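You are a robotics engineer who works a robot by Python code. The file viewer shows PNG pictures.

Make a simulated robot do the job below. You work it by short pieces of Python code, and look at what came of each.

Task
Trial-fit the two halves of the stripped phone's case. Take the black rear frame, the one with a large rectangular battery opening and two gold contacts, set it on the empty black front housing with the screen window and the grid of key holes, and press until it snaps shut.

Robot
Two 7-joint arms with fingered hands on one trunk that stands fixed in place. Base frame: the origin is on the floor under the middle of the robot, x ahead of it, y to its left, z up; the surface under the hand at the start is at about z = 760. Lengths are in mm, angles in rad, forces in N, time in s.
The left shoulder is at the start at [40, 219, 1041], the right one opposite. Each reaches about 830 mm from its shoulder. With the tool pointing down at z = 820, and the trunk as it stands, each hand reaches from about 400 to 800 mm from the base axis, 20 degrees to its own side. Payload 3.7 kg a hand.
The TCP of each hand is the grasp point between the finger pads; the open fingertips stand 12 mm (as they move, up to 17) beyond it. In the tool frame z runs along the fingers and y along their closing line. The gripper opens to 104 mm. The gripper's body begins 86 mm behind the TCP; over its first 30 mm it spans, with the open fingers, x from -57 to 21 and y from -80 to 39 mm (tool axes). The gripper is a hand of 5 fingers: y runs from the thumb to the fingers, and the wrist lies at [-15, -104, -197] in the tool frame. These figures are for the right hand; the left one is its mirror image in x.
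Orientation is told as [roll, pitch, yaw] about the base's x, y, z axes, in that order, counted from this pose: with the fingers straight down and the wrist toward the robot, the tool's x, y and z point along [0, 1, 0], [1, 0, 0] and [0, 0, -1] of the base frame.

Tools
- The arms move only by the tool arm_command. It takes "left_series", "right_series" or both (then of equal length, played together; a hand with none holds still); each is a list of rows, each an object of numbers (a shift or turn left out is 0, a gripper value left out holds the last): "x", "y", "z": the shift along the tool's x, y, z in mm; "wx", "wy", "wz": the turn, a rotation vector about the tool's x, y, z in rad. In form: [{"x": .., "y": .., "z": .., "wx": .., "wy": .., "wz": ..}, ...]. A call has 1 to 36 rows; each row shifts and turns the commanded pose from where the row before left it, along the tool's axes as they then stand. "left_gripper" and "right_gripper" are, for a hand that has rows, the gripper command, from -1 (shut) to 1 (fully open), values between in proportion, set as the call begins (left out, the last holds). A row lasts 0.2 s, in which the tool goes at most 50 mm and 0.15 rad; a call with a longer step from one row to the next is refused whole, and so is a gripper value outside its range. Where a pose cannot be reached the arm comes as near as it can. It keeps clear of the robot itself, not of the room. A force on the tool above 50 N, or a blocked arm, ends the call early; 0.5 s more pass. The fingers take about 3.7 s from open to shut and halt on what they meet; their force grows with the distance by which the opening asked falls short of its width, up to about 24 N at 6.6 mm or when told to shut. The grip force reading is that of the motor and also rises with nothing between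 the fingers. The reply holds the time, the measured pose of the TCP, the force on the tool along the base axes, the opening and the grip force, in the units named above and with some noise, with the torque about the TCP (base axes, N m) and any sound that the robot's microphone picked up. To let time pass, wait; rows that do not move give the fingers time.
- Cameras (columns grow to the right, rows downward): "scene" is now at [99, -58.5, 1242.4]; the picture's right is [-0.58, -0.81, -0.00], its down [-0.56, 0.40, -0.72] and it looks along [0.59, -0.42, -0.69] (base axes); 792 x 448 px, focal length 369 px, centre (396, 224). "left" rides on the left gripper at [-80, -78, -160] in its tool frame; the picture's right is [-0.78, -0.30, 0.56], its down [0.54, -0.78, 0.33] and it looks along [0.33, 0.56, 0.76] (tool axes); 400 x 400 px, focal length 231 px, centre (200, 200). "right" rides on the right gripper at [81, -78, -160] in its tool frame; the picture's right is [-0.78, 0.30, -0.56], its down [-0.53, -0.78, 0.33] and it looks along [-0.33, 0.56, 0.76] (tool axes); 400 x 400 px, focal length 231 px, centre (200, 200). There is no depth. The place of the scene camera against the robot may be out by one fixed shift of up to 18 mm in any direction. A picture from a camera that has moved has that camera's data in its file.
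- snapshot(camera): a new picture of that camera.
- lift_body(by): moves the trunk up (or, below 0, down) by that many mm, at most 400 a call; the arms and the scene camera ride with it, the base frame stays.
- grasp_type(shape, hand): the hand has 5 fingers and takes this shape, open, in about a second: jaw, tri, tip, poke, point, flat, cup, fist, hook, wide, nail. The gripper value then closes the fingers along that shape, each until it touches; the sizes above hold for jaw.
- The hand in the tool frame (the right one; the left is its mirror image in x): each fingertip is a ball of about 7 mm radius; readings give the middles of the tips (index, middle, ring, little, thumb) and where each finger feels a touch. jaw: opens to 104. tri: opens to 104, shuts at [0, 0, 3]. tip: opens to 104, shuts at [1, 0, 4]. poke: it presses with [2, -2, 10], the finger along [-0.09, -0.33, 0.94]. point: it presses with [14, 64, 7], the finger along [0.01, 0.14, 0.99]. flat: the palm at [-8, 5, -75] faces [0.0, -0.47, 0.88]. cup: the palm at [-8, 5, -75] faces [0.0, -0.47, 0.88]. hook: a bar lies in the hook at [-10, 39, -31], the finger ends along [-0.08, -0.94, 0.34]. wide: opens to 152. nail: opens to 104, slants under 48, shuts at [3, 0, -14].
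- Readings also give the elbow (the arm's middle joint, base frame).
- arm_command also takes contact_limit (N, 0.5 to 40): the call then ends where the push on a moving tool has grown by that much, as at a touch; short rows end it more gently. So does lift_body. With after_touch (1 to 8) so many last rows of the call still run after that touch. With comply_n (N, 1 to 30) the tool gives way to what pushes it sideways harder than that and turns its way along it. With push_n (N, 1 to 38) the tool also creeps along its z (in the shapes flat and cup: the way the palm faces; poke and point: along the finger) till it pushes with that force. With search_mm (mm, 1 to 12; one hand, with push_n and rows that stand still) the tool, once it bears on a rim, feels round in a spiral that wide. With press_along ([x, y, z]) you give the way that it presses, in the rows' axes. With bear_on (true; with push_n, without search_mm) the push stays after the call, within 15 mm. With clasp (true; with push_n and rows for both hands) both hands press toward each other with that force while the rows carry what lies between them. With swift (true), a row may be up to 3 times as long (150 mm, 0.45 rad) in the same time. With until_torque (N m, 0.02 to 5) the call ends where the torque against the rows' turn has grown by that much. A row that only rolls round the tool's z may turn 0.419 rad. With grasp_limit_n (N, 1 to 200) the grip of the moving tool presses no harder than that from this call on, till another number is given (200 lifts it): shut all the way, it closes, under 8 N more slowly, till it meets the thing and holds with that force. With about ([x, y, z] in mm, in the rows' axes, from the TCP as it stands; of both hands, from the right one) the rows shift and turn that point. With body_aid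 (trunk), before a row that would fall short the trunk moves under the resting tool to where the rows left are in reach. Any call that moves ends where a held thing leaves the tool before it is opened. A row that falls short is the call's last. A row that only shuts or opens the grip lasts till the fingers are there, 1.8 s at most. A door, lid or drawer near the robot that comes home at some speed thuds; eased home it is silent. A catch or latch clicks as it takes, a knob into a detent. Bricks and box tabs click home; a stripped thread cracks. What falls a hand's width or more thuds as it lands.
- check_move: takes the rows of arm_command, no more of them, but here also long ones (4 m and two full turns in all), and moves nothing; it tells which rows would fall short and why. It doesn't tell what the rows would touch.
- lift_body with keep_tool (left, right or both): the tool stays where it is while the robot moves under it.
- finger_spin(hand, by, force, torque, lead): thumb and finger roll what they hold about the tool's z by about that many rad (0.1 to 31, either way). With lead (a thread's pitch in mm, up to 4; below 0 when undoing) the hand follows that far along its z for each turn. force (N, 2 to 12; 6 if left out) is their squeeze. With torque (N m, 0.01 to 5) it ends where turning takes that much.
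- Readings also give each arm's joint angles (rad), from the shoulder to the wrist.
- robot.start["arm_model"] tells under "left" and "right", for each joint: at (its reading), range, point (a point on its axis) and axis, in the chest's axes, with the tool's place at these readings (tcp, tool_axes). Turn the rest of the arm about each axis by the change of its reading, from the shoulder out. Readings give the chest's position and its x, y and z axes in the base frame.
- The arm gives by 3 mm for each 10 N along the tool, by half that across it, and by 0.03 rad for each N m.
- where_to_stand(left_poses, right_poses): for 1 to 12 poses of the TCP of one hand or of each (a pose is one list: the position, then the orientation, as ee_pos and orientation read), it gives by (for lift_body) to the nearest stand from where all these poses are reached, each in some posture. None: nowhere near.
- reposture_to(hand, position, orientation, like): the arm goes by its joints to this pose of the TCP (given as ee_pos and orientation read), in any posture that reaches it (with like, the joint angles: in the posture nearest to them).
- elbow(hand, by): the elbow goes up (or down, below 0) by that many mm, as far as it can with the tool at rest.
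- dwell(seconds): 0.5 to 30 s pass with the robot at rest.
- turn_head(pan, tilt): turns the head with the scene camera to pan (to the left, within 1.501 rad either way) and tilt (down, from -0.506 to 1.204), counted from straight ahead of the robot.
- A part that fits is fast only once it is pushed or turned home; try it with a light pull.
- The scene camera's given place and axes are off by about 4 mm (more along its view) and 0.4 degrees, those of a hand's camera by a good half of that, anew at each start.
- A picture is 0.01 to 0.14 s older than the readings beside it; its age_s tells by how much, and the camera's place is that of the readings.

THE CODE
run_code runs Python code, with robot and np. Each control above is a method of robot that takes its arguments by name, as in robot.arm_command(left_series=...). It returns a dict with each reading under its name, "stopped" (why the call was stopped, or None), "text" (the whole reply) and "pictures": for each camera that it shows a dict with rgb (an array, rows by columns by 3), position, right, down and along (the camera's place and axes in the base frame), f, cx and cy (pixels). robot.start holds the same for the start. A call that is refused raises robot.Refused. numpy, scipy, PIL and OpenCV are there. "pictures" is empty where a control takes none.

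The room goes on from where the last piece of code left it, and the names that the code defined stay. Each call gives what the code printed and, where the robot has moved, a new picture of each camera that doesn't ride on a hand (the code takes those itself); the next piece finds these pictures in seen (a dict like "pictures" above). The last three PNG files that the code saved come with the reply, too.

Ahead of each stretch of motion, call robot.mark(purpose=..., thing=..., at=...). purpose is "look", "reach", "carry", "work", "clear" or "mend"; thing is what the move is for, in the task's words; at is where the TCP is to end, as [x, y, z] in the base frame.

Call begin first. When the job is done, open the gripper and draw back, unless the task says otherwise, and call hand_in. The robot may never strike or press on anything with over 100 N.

Request:
begin()

```text
The code runs in /workdir/runs/start0.
t: 0.0
left_ee_pos: [358.3, -30.4, 986.3]
left_orientation: [0.0, 0.003, 0.0]
left_wrist_force: [0.7, 0.2, 0.3]
left_ft_torque: [-0.02, -0.05, -0.01]
left_opening: 103.5
left_grip_force: 0.1
left_shape: jaw
left_fingertips: [[-5.4, 58.6, 3.0], [10.6, 59.0, 3.3], [28.4, 60.4, 0.1], [42.7, 56.7, -19.1], [0.0, -58.5, 1.2]]
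left_joint angles: [2.004, 0.23, -1.429, 2.068, 1.431, -1.747, 1.812]
left_elbow: [323.3, 272.9, 1175.7]
right_ee_pos: [372.7, -473.1, 1019.1]
right_orientation: [0.002, 0.001, -0.001]
right_wrist_force: [-0.6, 0.0, -0.2]
right_ft_torque: [0.0, 0.01, -0.02]
right_opening: 103.7
right_grip_force: 0.1
right_shape: jaw
right_fingertips: [[6.4, 57.8, 3.1], [-10.9, 59.3, 4.1], [-27.6, 58.8, 0.1], [-42.8, 57.3, -19.2], [0.0, -59.0, 2.3]]
right_joint angles: [0.428, 1.358, 0.407, 1.88, 1.424, -1.806, 0.225]
right_elbow: [82.0, -531.8, 994.3]
trunk travel left (down, up): [-278.0, 193.0]
chest position: [1.2, -1.7, 1040.5]
chest axes: [[1.0, -0.0002, -0.0007], [0.0002, 1.0, 0.0022], [0.0007, -0.0022, 1.0]]
head pan, tilt: [-0.62, 0.766]
at 0 s; pictures: scene
```

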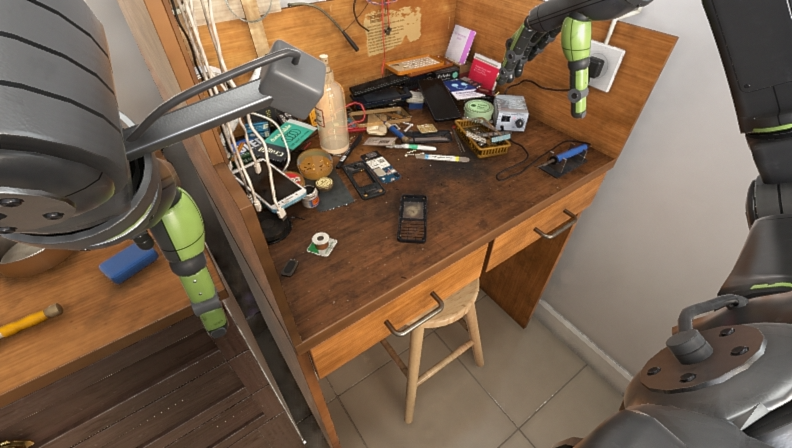

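```python
from PIL import Image
import cv2, json
print(robot.start.keys())
S=robot.start['pictures']['scene']
print({k:v for k,v in S.items() if k!='rgb'})
def crop(p,box,s,name):
    im=Image.fromarray(np.asarray(p['rgb']).astype(np.uint8)).crop(box)
    im=im.resize((im.width*s,im.height*s),Image.LANCZOS); im.save(name)
crop(S,(320,130,460,260),7,'a.png')
r=robot.snapshot(camera='right');R0=r['pictures']['right']
l=robot.snapshot(camera='left');L0=l['pictures']['left']
crop(R0,(0,0,400,400),2,'b.png');crop(L0,(0,0,400,400),2,'c.png')
print(robot.start['arm_model'])
```

```text
dict_keys(['stopped', 'text', 't', 'left_ee_pos', 'left_orientation', 'left_wrist_force', 'left_ft_torque', 'left_opening', 'left_grip_force', 'left_shape', 'left_fingertips', 'left_joint angles', 'left_elbow', 'right_ee_pos', 'right_orientation', 'right_wrist_force', 'right_ft_torque', 'right_opening', 'right_grip_force', 'right_shape', 'right_fingertips', 'right_joint angles', 'right_elbow', 'trunk travel left (down, up)', 'chest position', 'chest axes', 'head pan, tilt', 'pictures', 'arm_model'])
{'position': array([  99. ,  -58.5, 1242.4]), 'right': array([-0.5809, -0.814 , -0.0014]), 'down': array([-0.5649,  0.4043, -0.7194]), 'along': array([ 0.5861, -0.4171, -0.6946]), 'f': 369.3, 'cx': 396.0, 'cy': 224.0, 'age_s': 0.031}
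{'left': {'at': [2.00364, 0.23038, -1.43012, 2.06874, 1.43065, -1.7469, 1.81165], 'range': [[-1.15192, 2.96706], [-0.40143, 2.56563], [-2.56563, 2.56563], [0.03491, 2.51327], [-2.86234, 2.86234], [-2.00713, 2.00713], [-3.00197, 3.00197]], 'point': [[39.3, 152.9, 0.3], [39.3, 221.4, 0.1], [123.4, 243.2, 39.0], [322.5, 274.8, 134.2], [311.9, 180.1, 143.7], [253.5, -10.2, 144.1], [286.6, -10.4, 100.1]], 'axis': [[0.0, -1.0, 0.0022], [-0.42, 0.002, 0.9075], [-0.8835, -0.2292, -0.4084], [0.4449, -0.1385, -0.8848], [0.2935, 0.9559, -0.002], [-0.7756, 0.2369, -0.585], [-0.6015, 0.0032, 0.7988]], 'slides': [False, False, False, False, False, False, False], 'tcp': [357.8, -26.0, -53.1], 'tool_axes': [[0.0006, 1.0, -0.0035], [1.0, -0.0006, -0.0004], [-0.0004, -0.0035, -1.0]]}, 'right': {'at': [0.42813, 1.35822, 0.40736, 1.87902, 1.42332, -1.80711, 0.22462], 'range': [[-1.15192, 2.96706], [-0.40143, 2.56563], [-2.56563, 2.56563], [0.03491, 2.51327], [-2.86234, 2.86234], [-2.00713, 2.00713], [-3.00197, 3.00197]], 'point': [[39.3, -148.4, 0.9], [39.3, -216.9, 1.1], [47.7, -309.9, -17.0], [80.6, -528.7, -44.4], [144.1, -527.4, 27.3], [266.7, -483.8, 178.1], [299.8, -484.0, 134.2]], 'axis': [[0.0, -1.0, 0.0022], [-0.9095, -0.0009, -0.4157], [0.0877, -0.9779, -0.1898], [-0.7335, -0.1924, 0.652], [0.6157, 0.2186, 0.7571], [0.1773, -0.9746, 0.1372], [0.6024, -0.0028, -0.7982]], 'slides': [False, False, False, False, False, False, False], 'tcp': [371.2, -469.5, -19.2], 'tool_axes': [[0.0004, 1.0, -0.0031], [1.0, -0.0004, 0.0007], [0.0007, -0.0031, -1.0]]}}
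at 0 s; pictures: a.png, b.png, c.png
```

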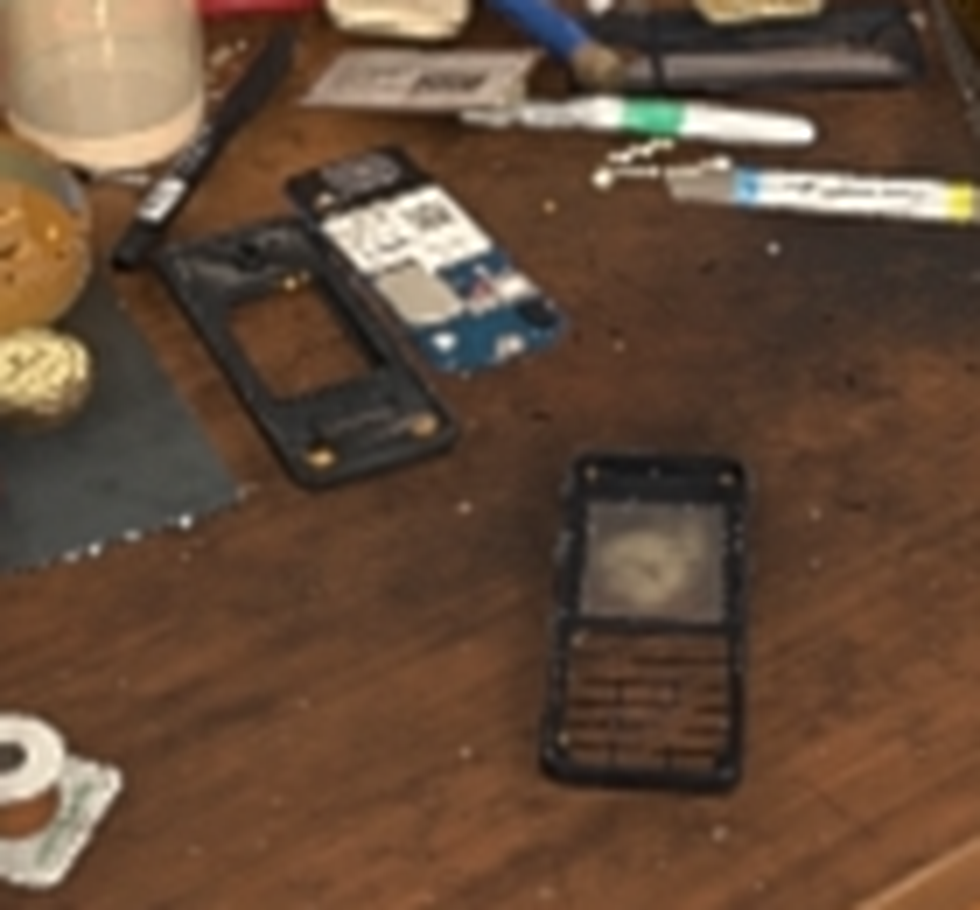

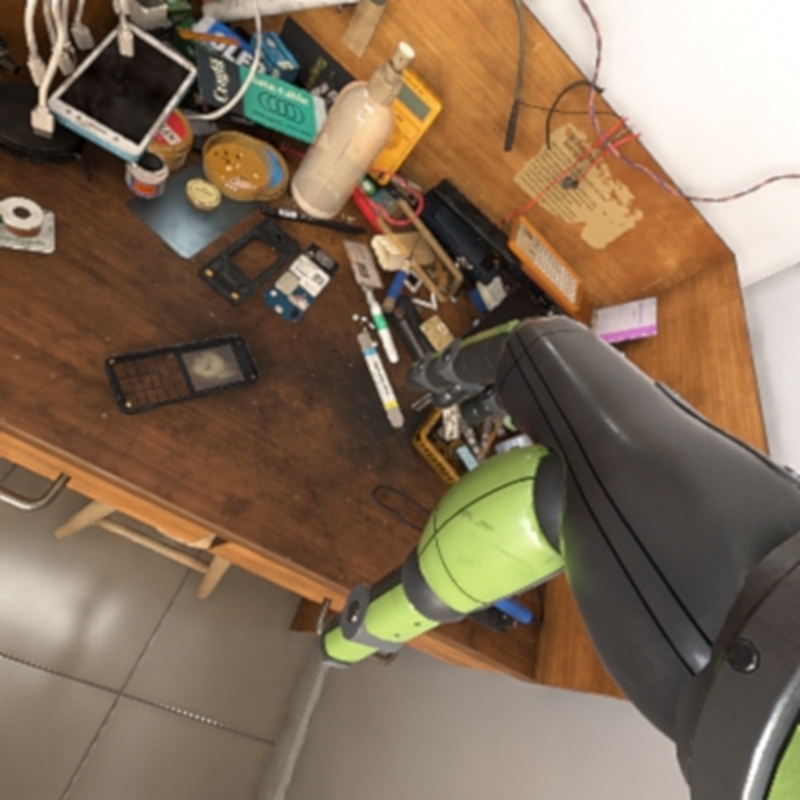

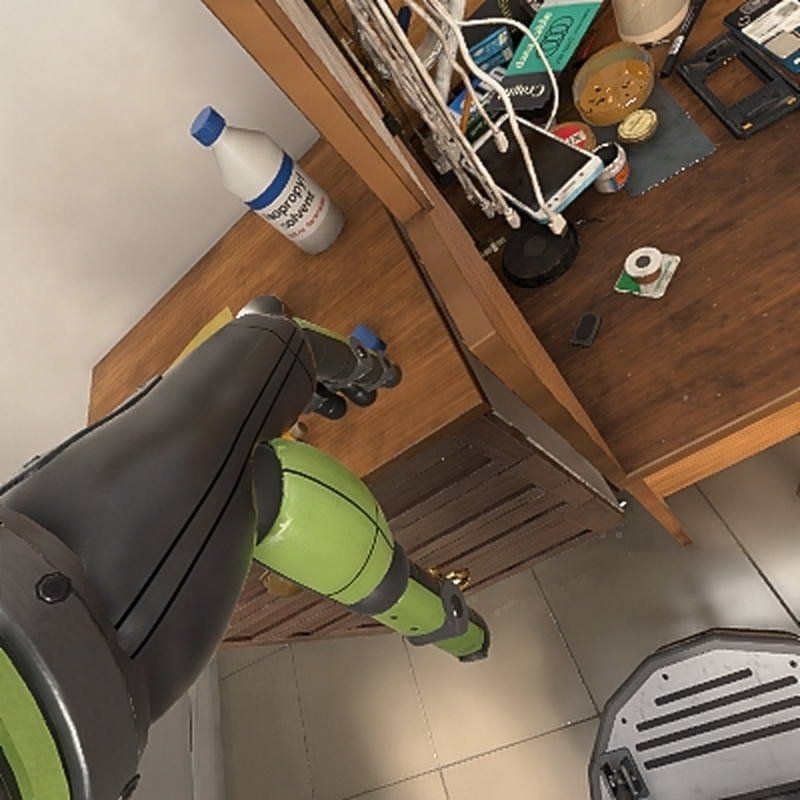

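```python
def avg(cam,n=8):
    ps=[robot.snapshot(camera=cam)['pictures'][cam] for _ in range(n)]
    p=dict(ps[-1]); p['rgb']=np.mean([np.asarray(q['rgb'],float) for q in ps],0)
    for k in ('position','right','down','along'): p[k]=np.mean([np.asarray(q[k],float) for q in ps],0)
    return p
from PIL import ImageDraw
def crop(p,box,s,name,gamma=1.0,grid=10,pts=None,lines=None):
    a=np.clip(np.asarray(p['rgb'],float)/255,0,1)**gamma*255
    x0,y0,x1,y1=box
    a=cv2.resize(a[y0:y1,x0:x1].astype(np.float32),None,fx=s,fy=s,interpolation=cv2.INTER_CUBIC)
    im=Image.fromarray(np.clip(a,0,255).astype(np.uint8)); d=ImageDraw.Draw(im)
    # coordinates: continuous pixel coords (pixel i covers i..i+1)
    if grid:
        for x in range((x0//grid+1)*grid,x1,grid):
            d.line([((x-x0)*s,0),((x-x0)*s,8)],fill=(0,255,255)); d.text(((x-x0)*s+2,8),str(x),fill=(0,255,255))
        for y in range((y0//grid+1)*grid,y1,grid):
            d.line([(0,(y-y0)*s),(8,(y-y0)*s)],fill=(0,255,255)); d.text((10,(y-y0)*s-5),str(y),fill=(0,255,255))
    if pts is not None:
        for (u,v) in pts:
            X,Y=(u-x0)*s,(v-y0)*s; d.ellipse([X-2,Y-2,X+2,Y+2],fill=(255,0,0))
    if lines is not None:
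        for L,c in lines:
            d.line([((u-x0)*s,(v-y0)*s) for u,v in L],fill=c)
    im.save(name)
def ray(p,u,v):
    d=np.array(p['along'])+np.array(p['right'])*(u-p['cx'])/p['f']+np.array(p['down'])*(v-p['cy'])/p['f']
    return np.array(p['position'],float),d/np.linalg.norm(d)
def onz(p,u,v,z):
    o,d=ray(p,u,v); return o+d*(z-o[2])/d[2]
def proj(p,X):
    d=np.asarray(X,float)-p['position']
    return np.stack([p['cx']+p['f']*(d@p['right'])/(d@p['along']),p['cy']+p['f']*(d@p['down'])/(d@p['along'])],-1)
def tri(obs):
    A=np.zeros((3,3));b=np.zeros(3)
    for p,u,v in obs:
        o,d=ray(p,u,v);M=np.eye(3)-np.outer(d,d);A+=M;b+=M@o
    X=np.linalg.solve(A,b)
    return X,[np.round(proj(p,X)-[u,v],2) for p,u,v in obs]
np.set_printoptions(precision=3,suppress=True)
S0=avg('scene');R0=avg('right');L0=avg('left')
crop(S0,(335,145,405,207),14,'a.png',0.6)
crop(R0,(90,100,175,170),12,'b.png',0.6)
crop(L0,(330,0,400,80),13,'c.png',0.6)
```

```text
at 0 s; pictures: a.png, b.png, c.png
```

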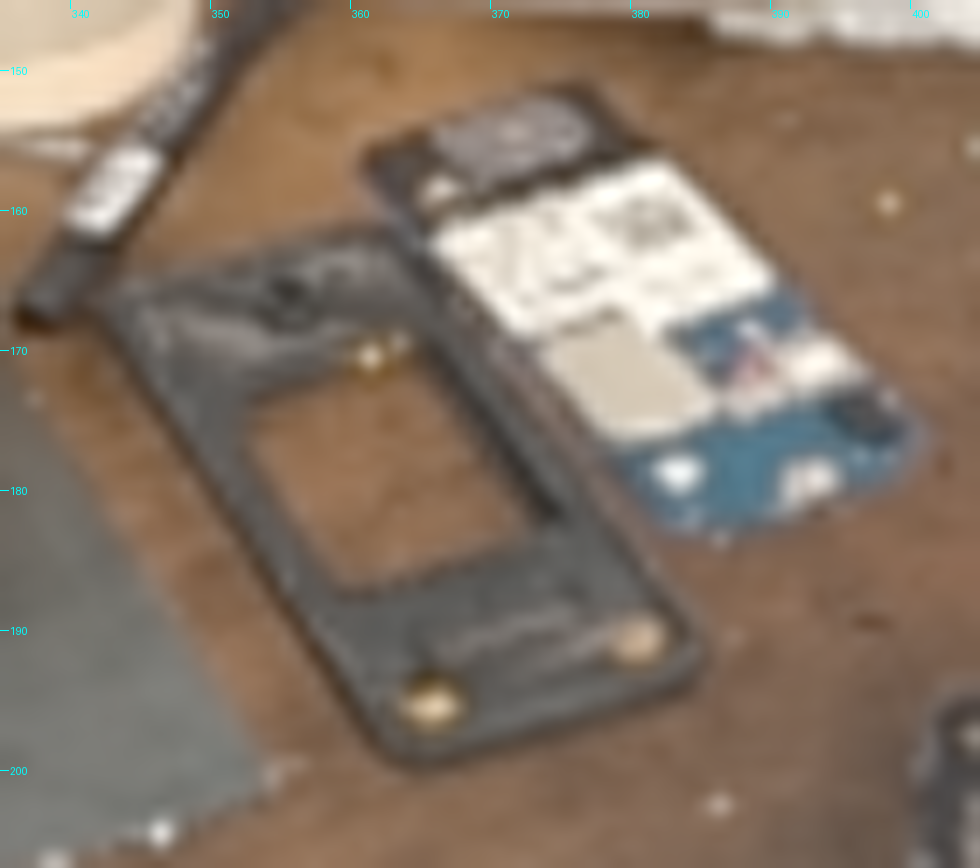

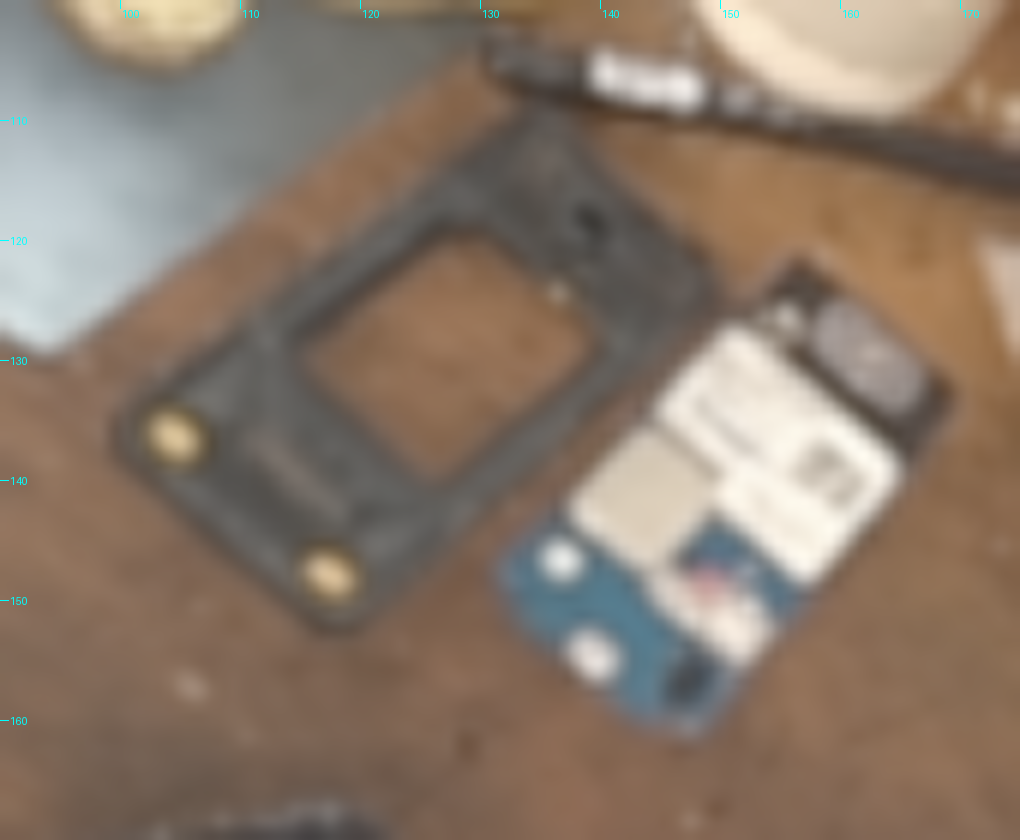

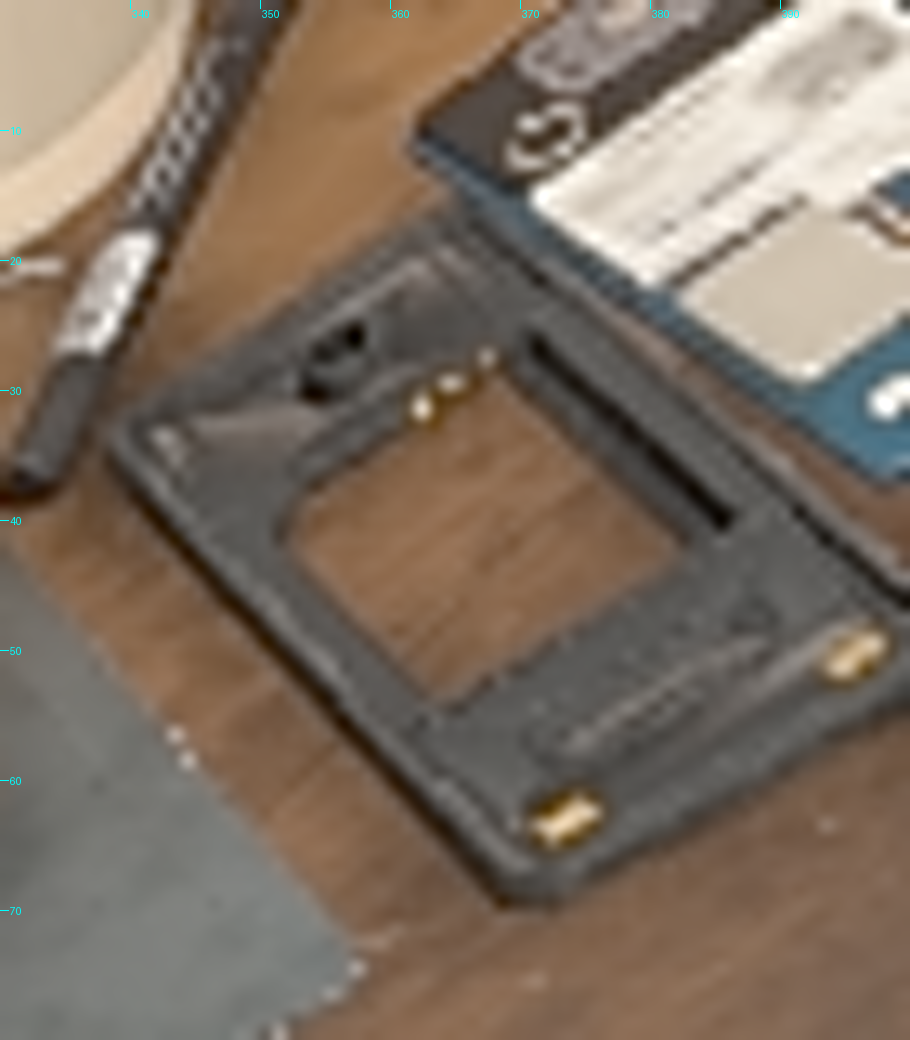

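```python
g1=[(S0,335+431/14,145+705/14),(R0,90+175/12,100+436/12),(L0,330+565/13,818/13)]
g2=[(S0,335+637/14,145+638/14),(R0,90+329/12,100+574/12),(L0,330+853/13,655/13)]
sp=[(S0,335+719/14,145+804/14),(R0,90+190/12,100+686/12),(L0,330+826/13,824/13)]
for g in (g1,g2,sp):
    print(tri(g)); print('  RL',tri(g[1:])); print('  z760',[onz(*o,760) for o in g])
def ortho(p,cx,cy,z,w,h,s,name=None,gamma=.6,ang=0,lines=None):
    # image up = direction ang (from +x), left = +90
    ex=np.array([np.cos(ang),np.sin(ang),0]);ey=np.array([-np.sin(ang),np.cos(ang),0])
    U,V=np.meshgrid((np.arange(w*s)+.5)/s-w/2,(np.arange(h*s)+.5)/s-h/2)
    X=np.array([cx,cy,z])-V[...,None]*ex-U[...,None]*ey
    uv=proj(p,X)-0.5
    a=cv2.remap((np.clip(np.asarray(p['rgb'],float)/255,0,1)**gamma*255).astype(np.float32),uv[...,0].astype(np.float32),uv[...,1].astype(np.float32),cv2.INTER_CUBIC)
    im=Image.fromarray(np.clip(a,0,255).astype(np.uint8));d=ImageDraw.Draw(im)
    for k in range(-30,31):
        x=(w/2-k*10)*s;y=(h/2-k*10)*s
        d.line([(x,0),(x,8)],fill=(0,255,255));d.text((x-8,8),str(int((cy if ang==0 else 0)+k*10)),fill=(0,255,255))
        d.line([(0,y),(8,y)],fill=(0,255,255));d.text((10,y-5),str(int((cx if ang==0 else 0)+k*10)),fill=(0,255,255))
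    if lines:
        for L,c in lines:
            D=np.asarray(L)[:,:2]-[cx,cy]
            d.line([((w/2-q@ey[:2])*s,(h/2-q@ex[:2])*s) for q in D],fill=c)
    if name: im.save(name)
    return im
ortho(S0,560,-380,760,240,280,4,'a.png');ortho(R0,560,-380,760,240,280,4,'b.png');ortho(L0,560,-380,760,240,280,4,'c.png')
```

```text
(array([ 587.681, -330.999,  772.703]), [array([-1.01,  4.07]), array([-0.47, -0.62]), array([ 2.57, -6.16])])
  RL (array([ 594.761, -330.565,  758.275]), [array([-0.51,  0.97]), array([-0.87, -0.98])])
  z760 [array([ 610.669, -346.918,  760.   ]), array([ 596.256, -330.412,  760.   ]), array([ 590.525, -329.038,  760.   ])]
(array([ 582.2  , -362.022,  773.055]), [array([-1.05,  4.3 ]), array([-0.38, -0.67]), array([ 3.18, -6.89])])
  RL (array([ 589.568, -362.485,  757.66 ]), [array([-0.5 ,  0.94]), array([-0.9, -1. ])])
  z760 [array([ 606.073, -380.037,  760.   ]), array([ 590.612, -362.354,  760.   ]), array([ 584.916, -360.329,  760.   ])]
(array([ 561.966, -354.771,  761.116]), [array([-4.08,  3.81]), array([ 1.05, -2.47]), array([ 9.52, -4.86])])
  RL (array([ 573.292, -353.394,  741.925]), [array([ 1.01, -2.05]), array([2.05, 1.91])])
  z760 [array([ 567.888, -368.592,  760.   ]), array([ 556.6  , -355.911,  760.   ]), array([ 565.633, -343.244,  760.   ])]
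at 0 s; pictures: a.png, b.png, c.png
```

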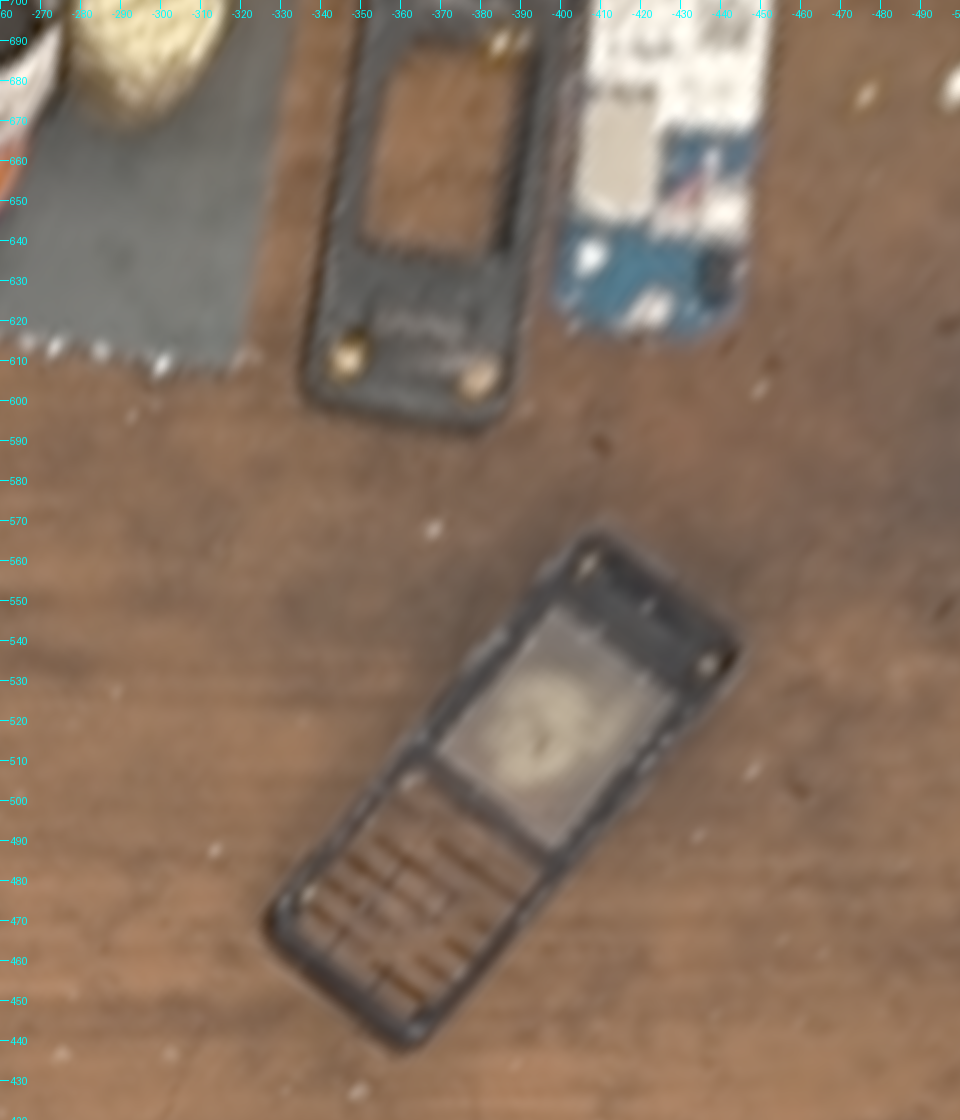

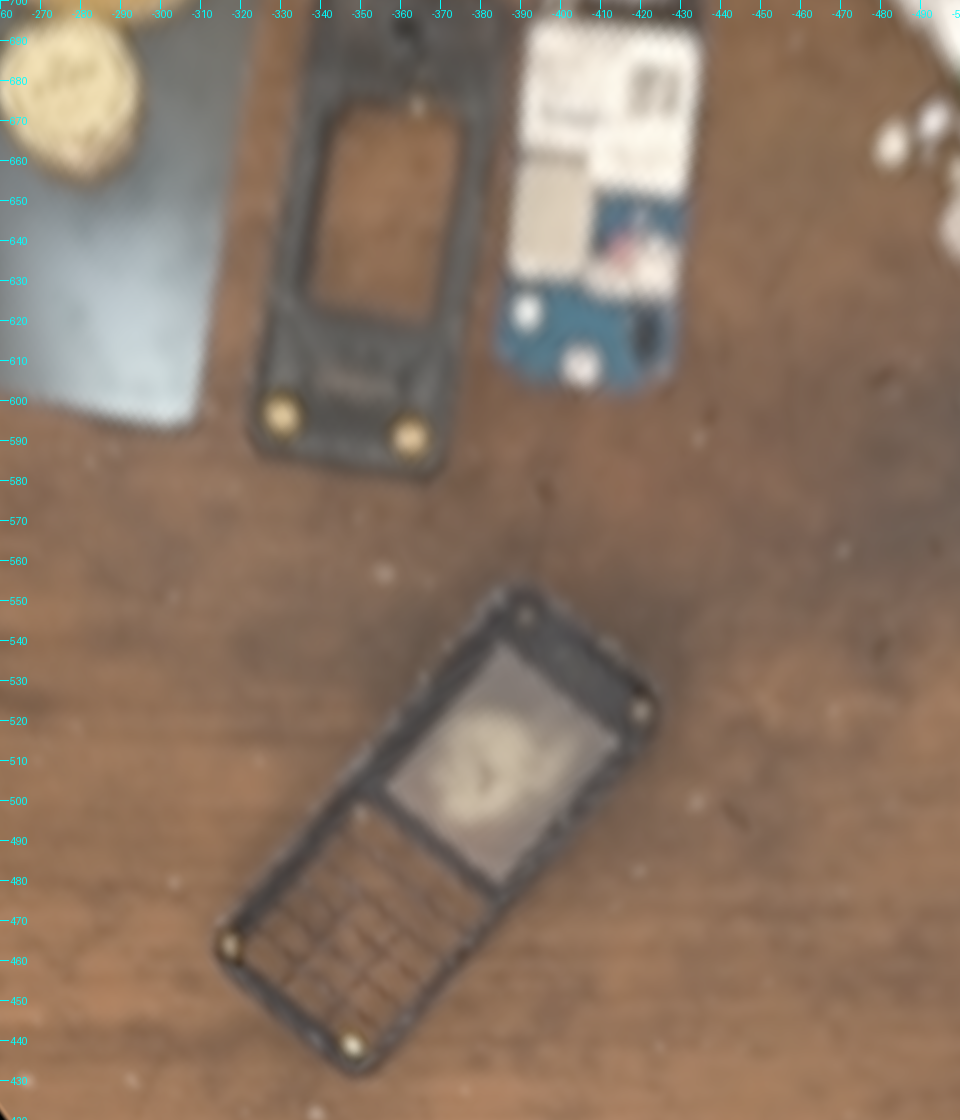

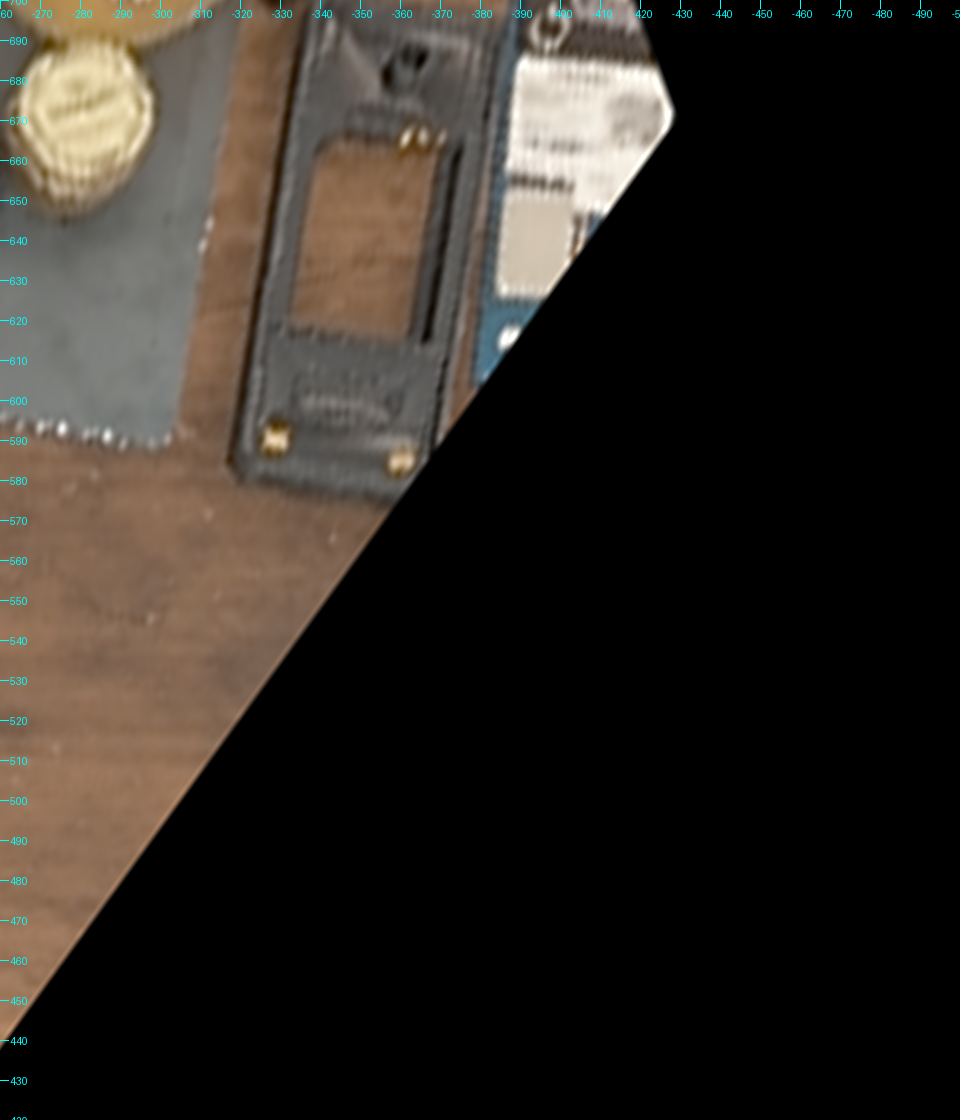

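```python
ortho(R0,640,-360,758,240,280,4,'a.png')
crop(S0,(385,185,440,250),15,'b.png',0.6)
crop(R0,(45,160,140,215),11,'c.png',0.6)
from scipy.spatial.transform import Rotation as Rot
R_0=np.array([[0,1,0],[1,0,0],[0,0,-1]],float).T
def Rof(rpy): return Rot.from_euler('xyz',rpy).as_matrix()@R_0
def mkrows(p0,Ra,way):
    rows=[];p=np.array(p0,float);R=Ra
    for q,Rq in way:
        d=R.T@(np.array(q)-p);w=Rot.from_matrix(R.T@Rq).as_rotvec()
        rows.append(dict(x=float(d[0]),y=float(d[1]),z=float(d[2]),wx=float(w[0]),wy=float(w[1]),wz=float(w[2])))
        p=np.array(q,float);R=Rq
    return rows
def line(p0,Ra,p1,Rb,n,ease=True):
    w=Rot.from_matrix(Ra.T@Rb).as_rotvec();out=[]
    for i in range(1,n+1):
        s=i/n
        if ease: s=0.5-0.5*np.cos(np.pi*s)
        out.append((np.array(p0)+(np.array(p1)-np.array(p0))*s,Ra@Rot.from_rotvec(w*s).as_matrix()))
    return out
p0=np.array(robot.start['right_ee_pos']);Ra=Rof(robot.start['right_orientation'])
way=[([500,-390,860],Rof([0,0,-.1])),([602,-348,800],Rof([0,0,-.14])),([602,-348,765],Rof([0,0,-.14])),([602,-348,810],Rof([0,0,-.14])),([460,-344,810],Rof([0,0,-.66])),([460,-344,772],Rof([0,0,-.66])),([493,-369,780],Rof([0,0,-.66]))]
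print(robot.check_move(right_series=mkrows(p0,Ra,way))['text'])
print(robot.where_to_stand(right_poses=[[602,-348,765,0,0,-.14],[460,-344,772,0,0,-.66],[493,-369,780,0,0,-.66]])['text'])
```

```text
every row is in reach
right fingertips at the last pose, as now bent (base frame): [[542.0, -400.0, 777.0], [532.0, -414.0, 776.0], [522.0, -427.0, 780.0], [511.0, -438.0, 799.0], [446.0, -333.0, 778.0]]
by: 0.0
at 0 s; pictures: scene, a.png, b.png, c.png
```

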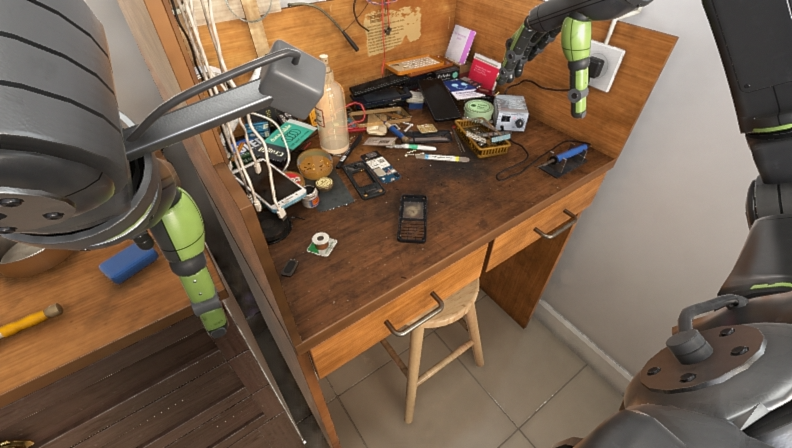

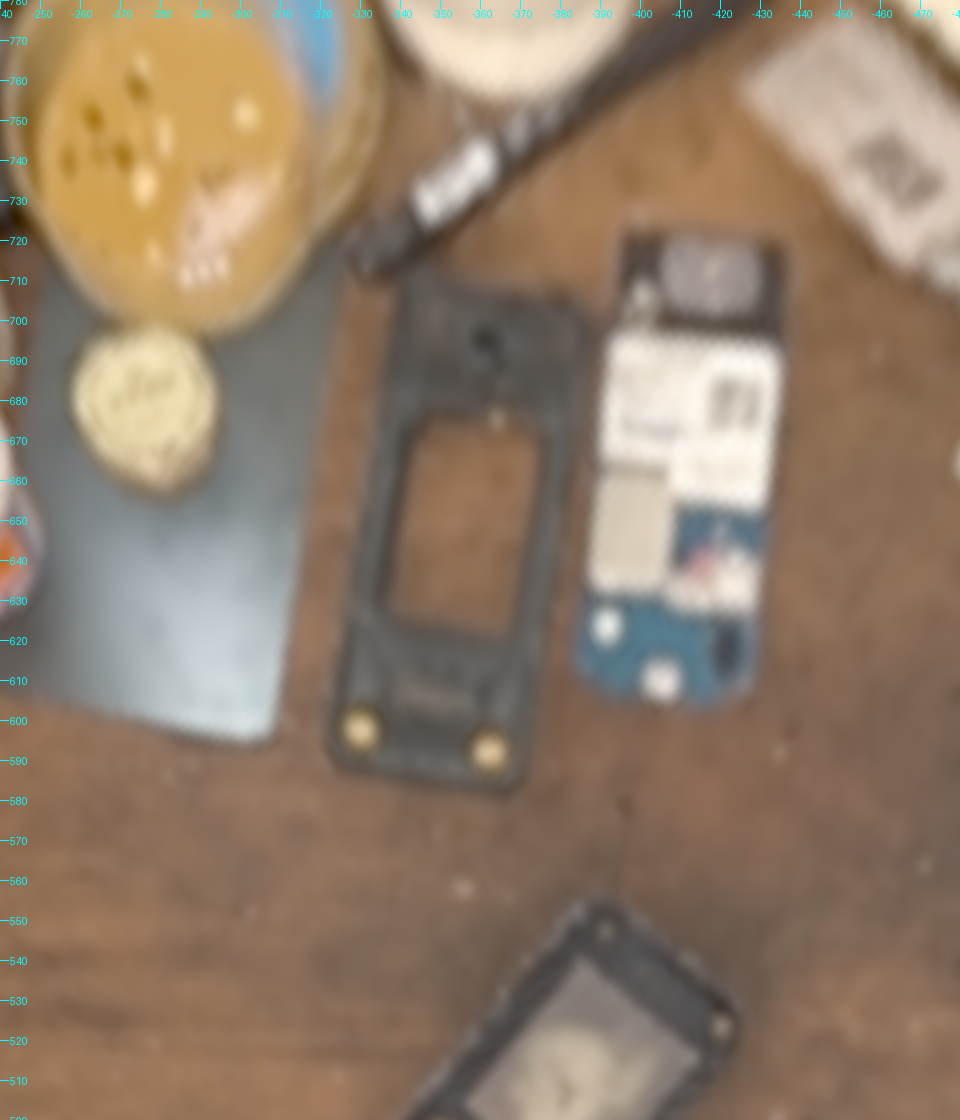

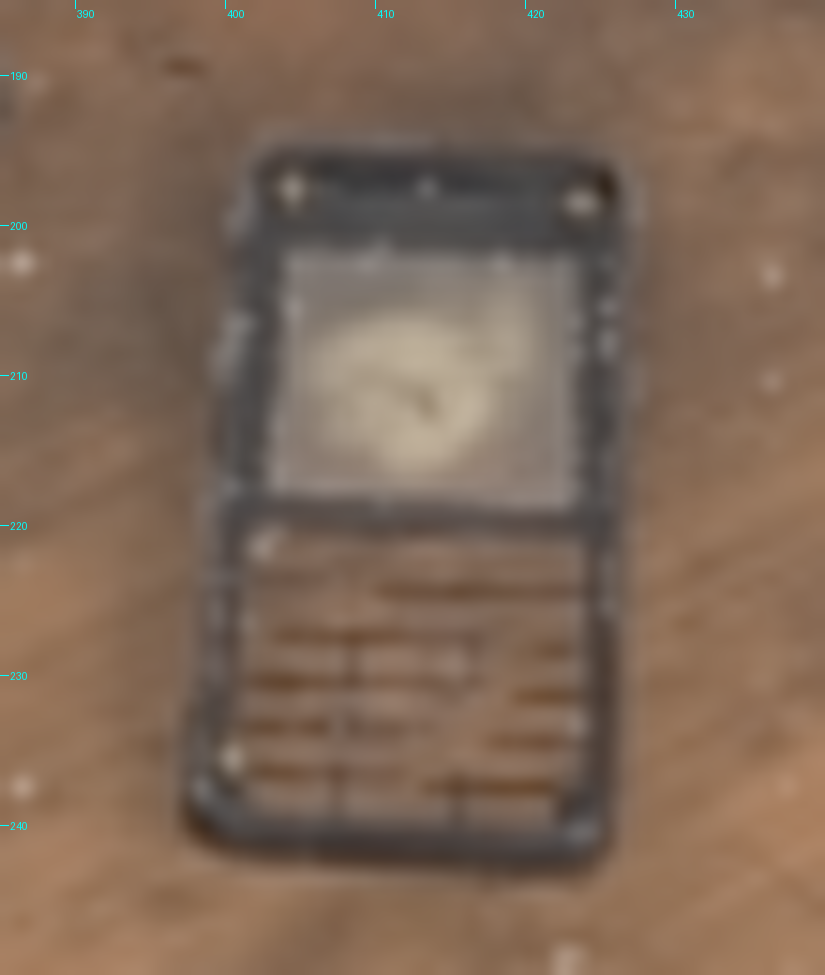

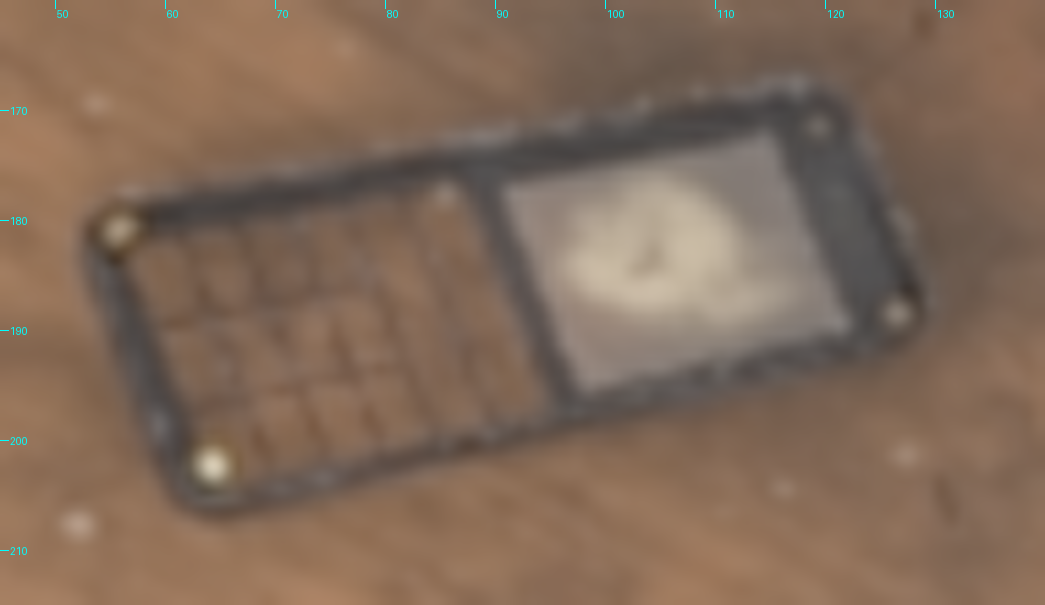

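```python
last=robot.start
def show(r,keys=('t','stopped','right_ee_pos','right_orientation','right_wrist_force','right_ft_torque','right_opening','right_grip_force','right_fingertips')):
    print('\n'.join(l for l in r['text'].split('\n') if not l.startswith(('left_','chest','head','trunk'))))
def cur(): return np.array(last['right_ee_pos'],float),Rof(last['right_orientation'])
def go(way,**kw):
    global last
    p,R=cur()
    last=robot.arm_command(right_series=mkrows(p,R,way),**kw); show(last); return last
robot.mark(purpose='reach',thing='black rear frame',at=[602,-348,766])
p,R=cur()
r=go(line(p,R,[530,-385,842],Rof([0,0,-.11]),9))
R1=avg('right')
crop(R1,(0,0,400,400),2,'a.png',0.8,50)
ortho(R1,640,-360,758,120,160,6,'b.png');ortho(R1,490,-370,758,150,150,6,'c.png')
print(robot.snapshot(camera='right').keys())
```

```text
t: 2.9
right_ee_pos: [526.9, -385.6, 842.4]
right_orientation: [-0.004, 0.002, -0.106]
right_wrist_force: [-0.6, 0.3, 0.3]
right_ft_torque: [0.01, 0.02, -0.01]
right_opening: 103.8
right_grip_force: 0.0
right_shape: jaw
right_fingertips: [[6.4, 57.8, 3.1], [-10.9, 59.3, 4.1], [-27.6, 58.8, 0.1], [-42.8, 57.3, -19.2], [0.0, -59.0, 2.3]]
right_joint angles: [0.707, 0.977, -0.367, 1.777, 0.866, -1.477, 0.464]
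right_elbow: [172.7, -477.6, 912.5]
right joints allow a turn about the tool's z of: [2.793, -2.094]
dict_keys(['stopped', 'text', 'taken', 'pictures'])
at 3 s; pictures: scene, a.png, b.png, c.png
```

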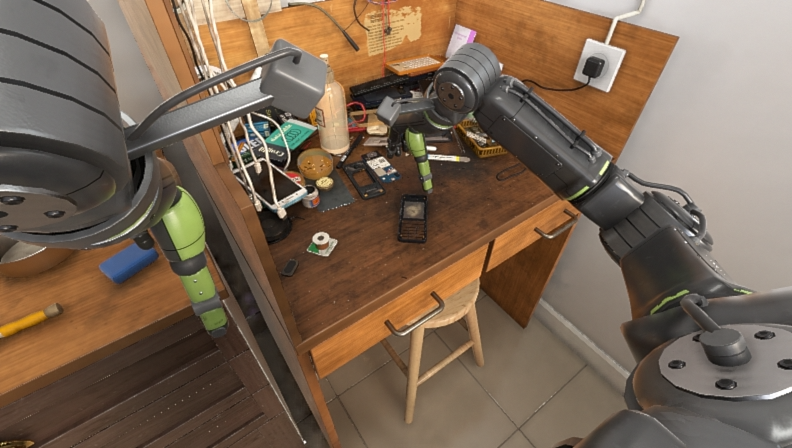

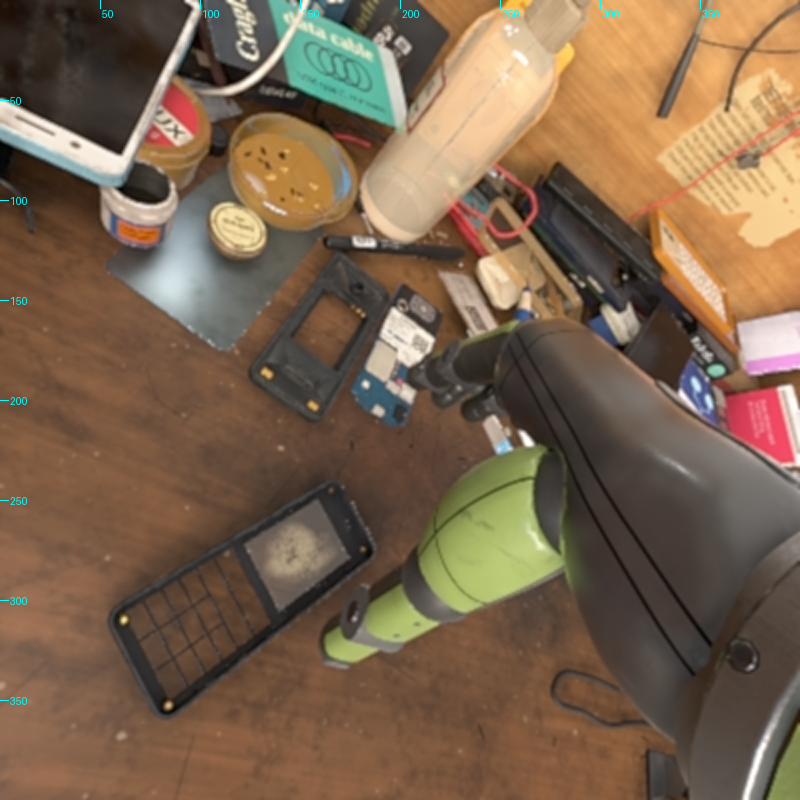

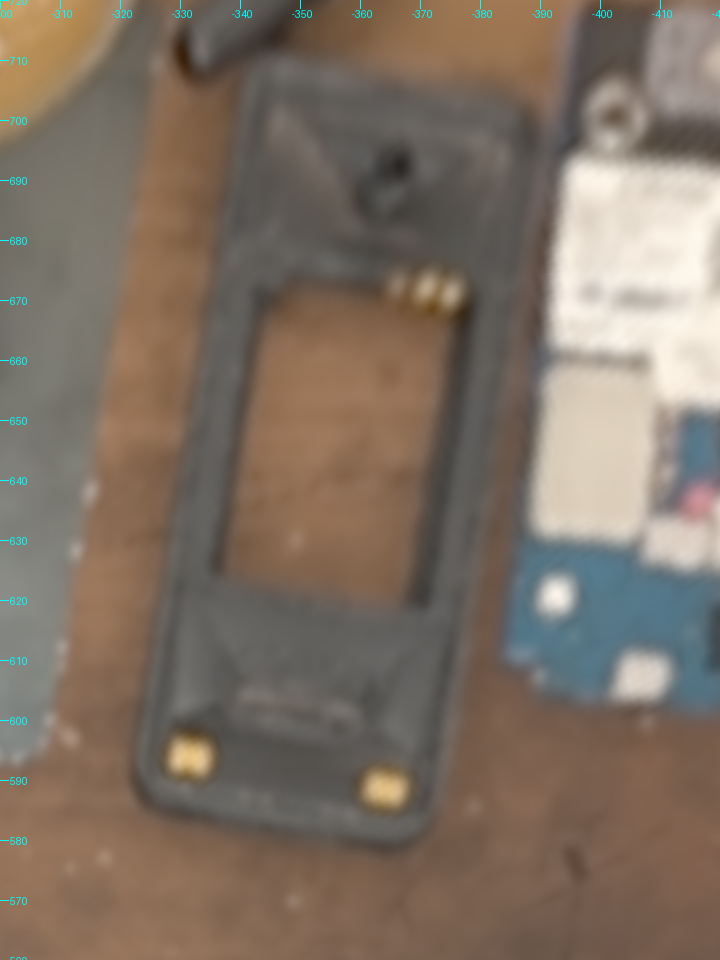

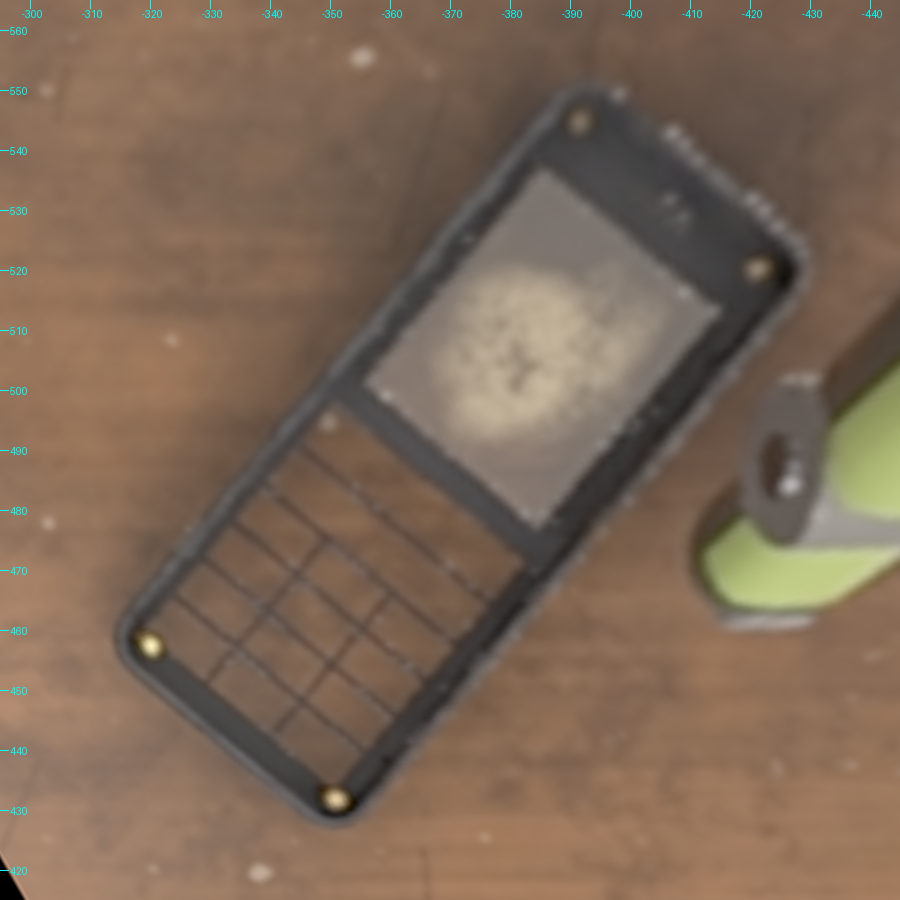

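```python
def blob(p,X,r=3,sign=1,uv=None):
    u,v=proj(p,X) if uv is None else uv
    g=np.asarray(p['rgb'],float)[...,:2].mean(-1)*sign
    gs=cv2.GaussianBlur(g,(0,0),0.7)
    i,j=int(v),int(u);w=gs[i-r:i+r+1,j-r:j+r+1];a,b=np.unravel_index(w.argmax(),w.shape);i+=a-r;j+=b-r
    w=g[i-r:i+r+1,j-r:j+r+1]; bg=np.median(np.r_[w[0],w[-1],w[:,0],w[:,-1]]); w=np.clip(w-(bg+.35*(w.max()-bg)),0,None)
    yy,xx=np.mgrid[i-r:i+r+1,j-r:j+r+1]
    return (w*xx).sum()/w.sum()+.5,(w*yy).sum()/w.sum()+.5
feat=dict(s1=[555.5,-355.3,758],s2=[419.7,-338.3,758],s3=[478,-303,758],s4=[495,-349.7,758],bBL=[457.5,-320,758],bBR=[431.8,-351,758],bTL=[545,-391.7,758],bTR=[520.3,-421.2,758],g1=[594,-331.7,758],g2=[588.5,-364.2,758])
f0=dict(s1=[556.6,-355.9,760],s2=[422,-339,760],s3=[479.5,-303.5,760],s4=[497,-350,760],bBL=[464,-317.5,760],bBR=[438.7,-348,760],bTL=[546,-391.5,760],bTR=[522.5,-420,760],g1=[596.2,-330.4,760],g2=[590.6,-362.3,760])
obs={}
for k in feat:
    rr=4 if k[0]=='g' else 3
    obs[k]=[(R0,*blob(R0,f0[k],rr)),(R1,*blob(R1,feat[k],rr))]
    print(k,tri(obs[k]))
def tcp_from_cam(p):
    Ct=np.array([[-0.78,0.30,-0.56],[-0.53,-0.78,0.33],[-0.33,0.56,0.76]]).T
    return np.stack([p['right'],p['down'],p['along']],1)
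for P,rd in ((R0,robot.start),(R1,last)):
    Rm=Rof(rd['right_orientation']);print(Rm.T@(P['position']-rd['right_ee_pos']),(Rm.T@tcp_from_cam(P)).T.ravel())
for i in range(3):
    q=robot.snapshot(camera='right');print(q['pictures']['right']['position'],q['pictures']['right']['along'],q['text'])
crop(R1,(120,120,205,215),11,'a.png',0.6)
crop(R1,(50,235,195,365),7,'b.png',0.6)
```

```text
s1 (array([ 555.559, -355.485,  760.035]), [array([-0.49,  0.21]), array([ 0.8 , -0.52])])
s2 (array([ 420.431, -338.574,  760.975]), [array([-0.64,  0.01]), array([ 1.29, -0.56])])
s3 (array([ 477.883, -303.328,  760.539]), [array([-0.28, -0.02]), array([ 0.57, -0.15])])
s4 (array([ 495.448, -351.155,  754.283]), [array([-0.34,  0.06]), array([ 0.59, -0.28])])
bBL (array([ 456.542, -316.055,  786.198]), [array([ 1.23, -0.01]), array([-2.52,  0.93])])
bBR (array([ 433.947, -348.688,  772.043]), [array([-0.75,  0.05]), array([ 1.46, -0.68])])
bTL (array([ 548.338, -393.484,  764.604]), [array([-3.15,  1.4 ]), array([ 4.96, -3.31])])
bTR (array([ 520.307, -420.424,  761.077]), [array([-0.53,  0.27]), array([ 0.83, -0.64])])
g1 (array([ 590.477, -331.038,  765.913]), [array([-0.5 ,  0.27]), array([ 0.82, -0.6 ])])
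g2 (array([ 585.552, -362.7  ,  765.321]), [array([-0.4 ,  0.25]), array([ 0.65, -0.54])])
[  79.441  -76.838 -158.665] [-0.776  0.297 -0.556 -0.536 -0.776  0.332 -0.333  0.556  0.761]
[  81.526  -77.844 -158.272] [-0.777  0.296 -0.555 -0.535 -0.776  0.335 -0.331  0.557  0.761]
[ 458.5 -295.7 1000.5] [ 0.517 -0.391 -0.761] taken
[ 458.5 -295.7 1000.5] [ 0.517 -0.391 -0.761] taken
[ 458.5 -295.7 1000.5] [ 0.517 -0.391 -0.761] taken
at 3 s; pictures: a.png, b.png
```

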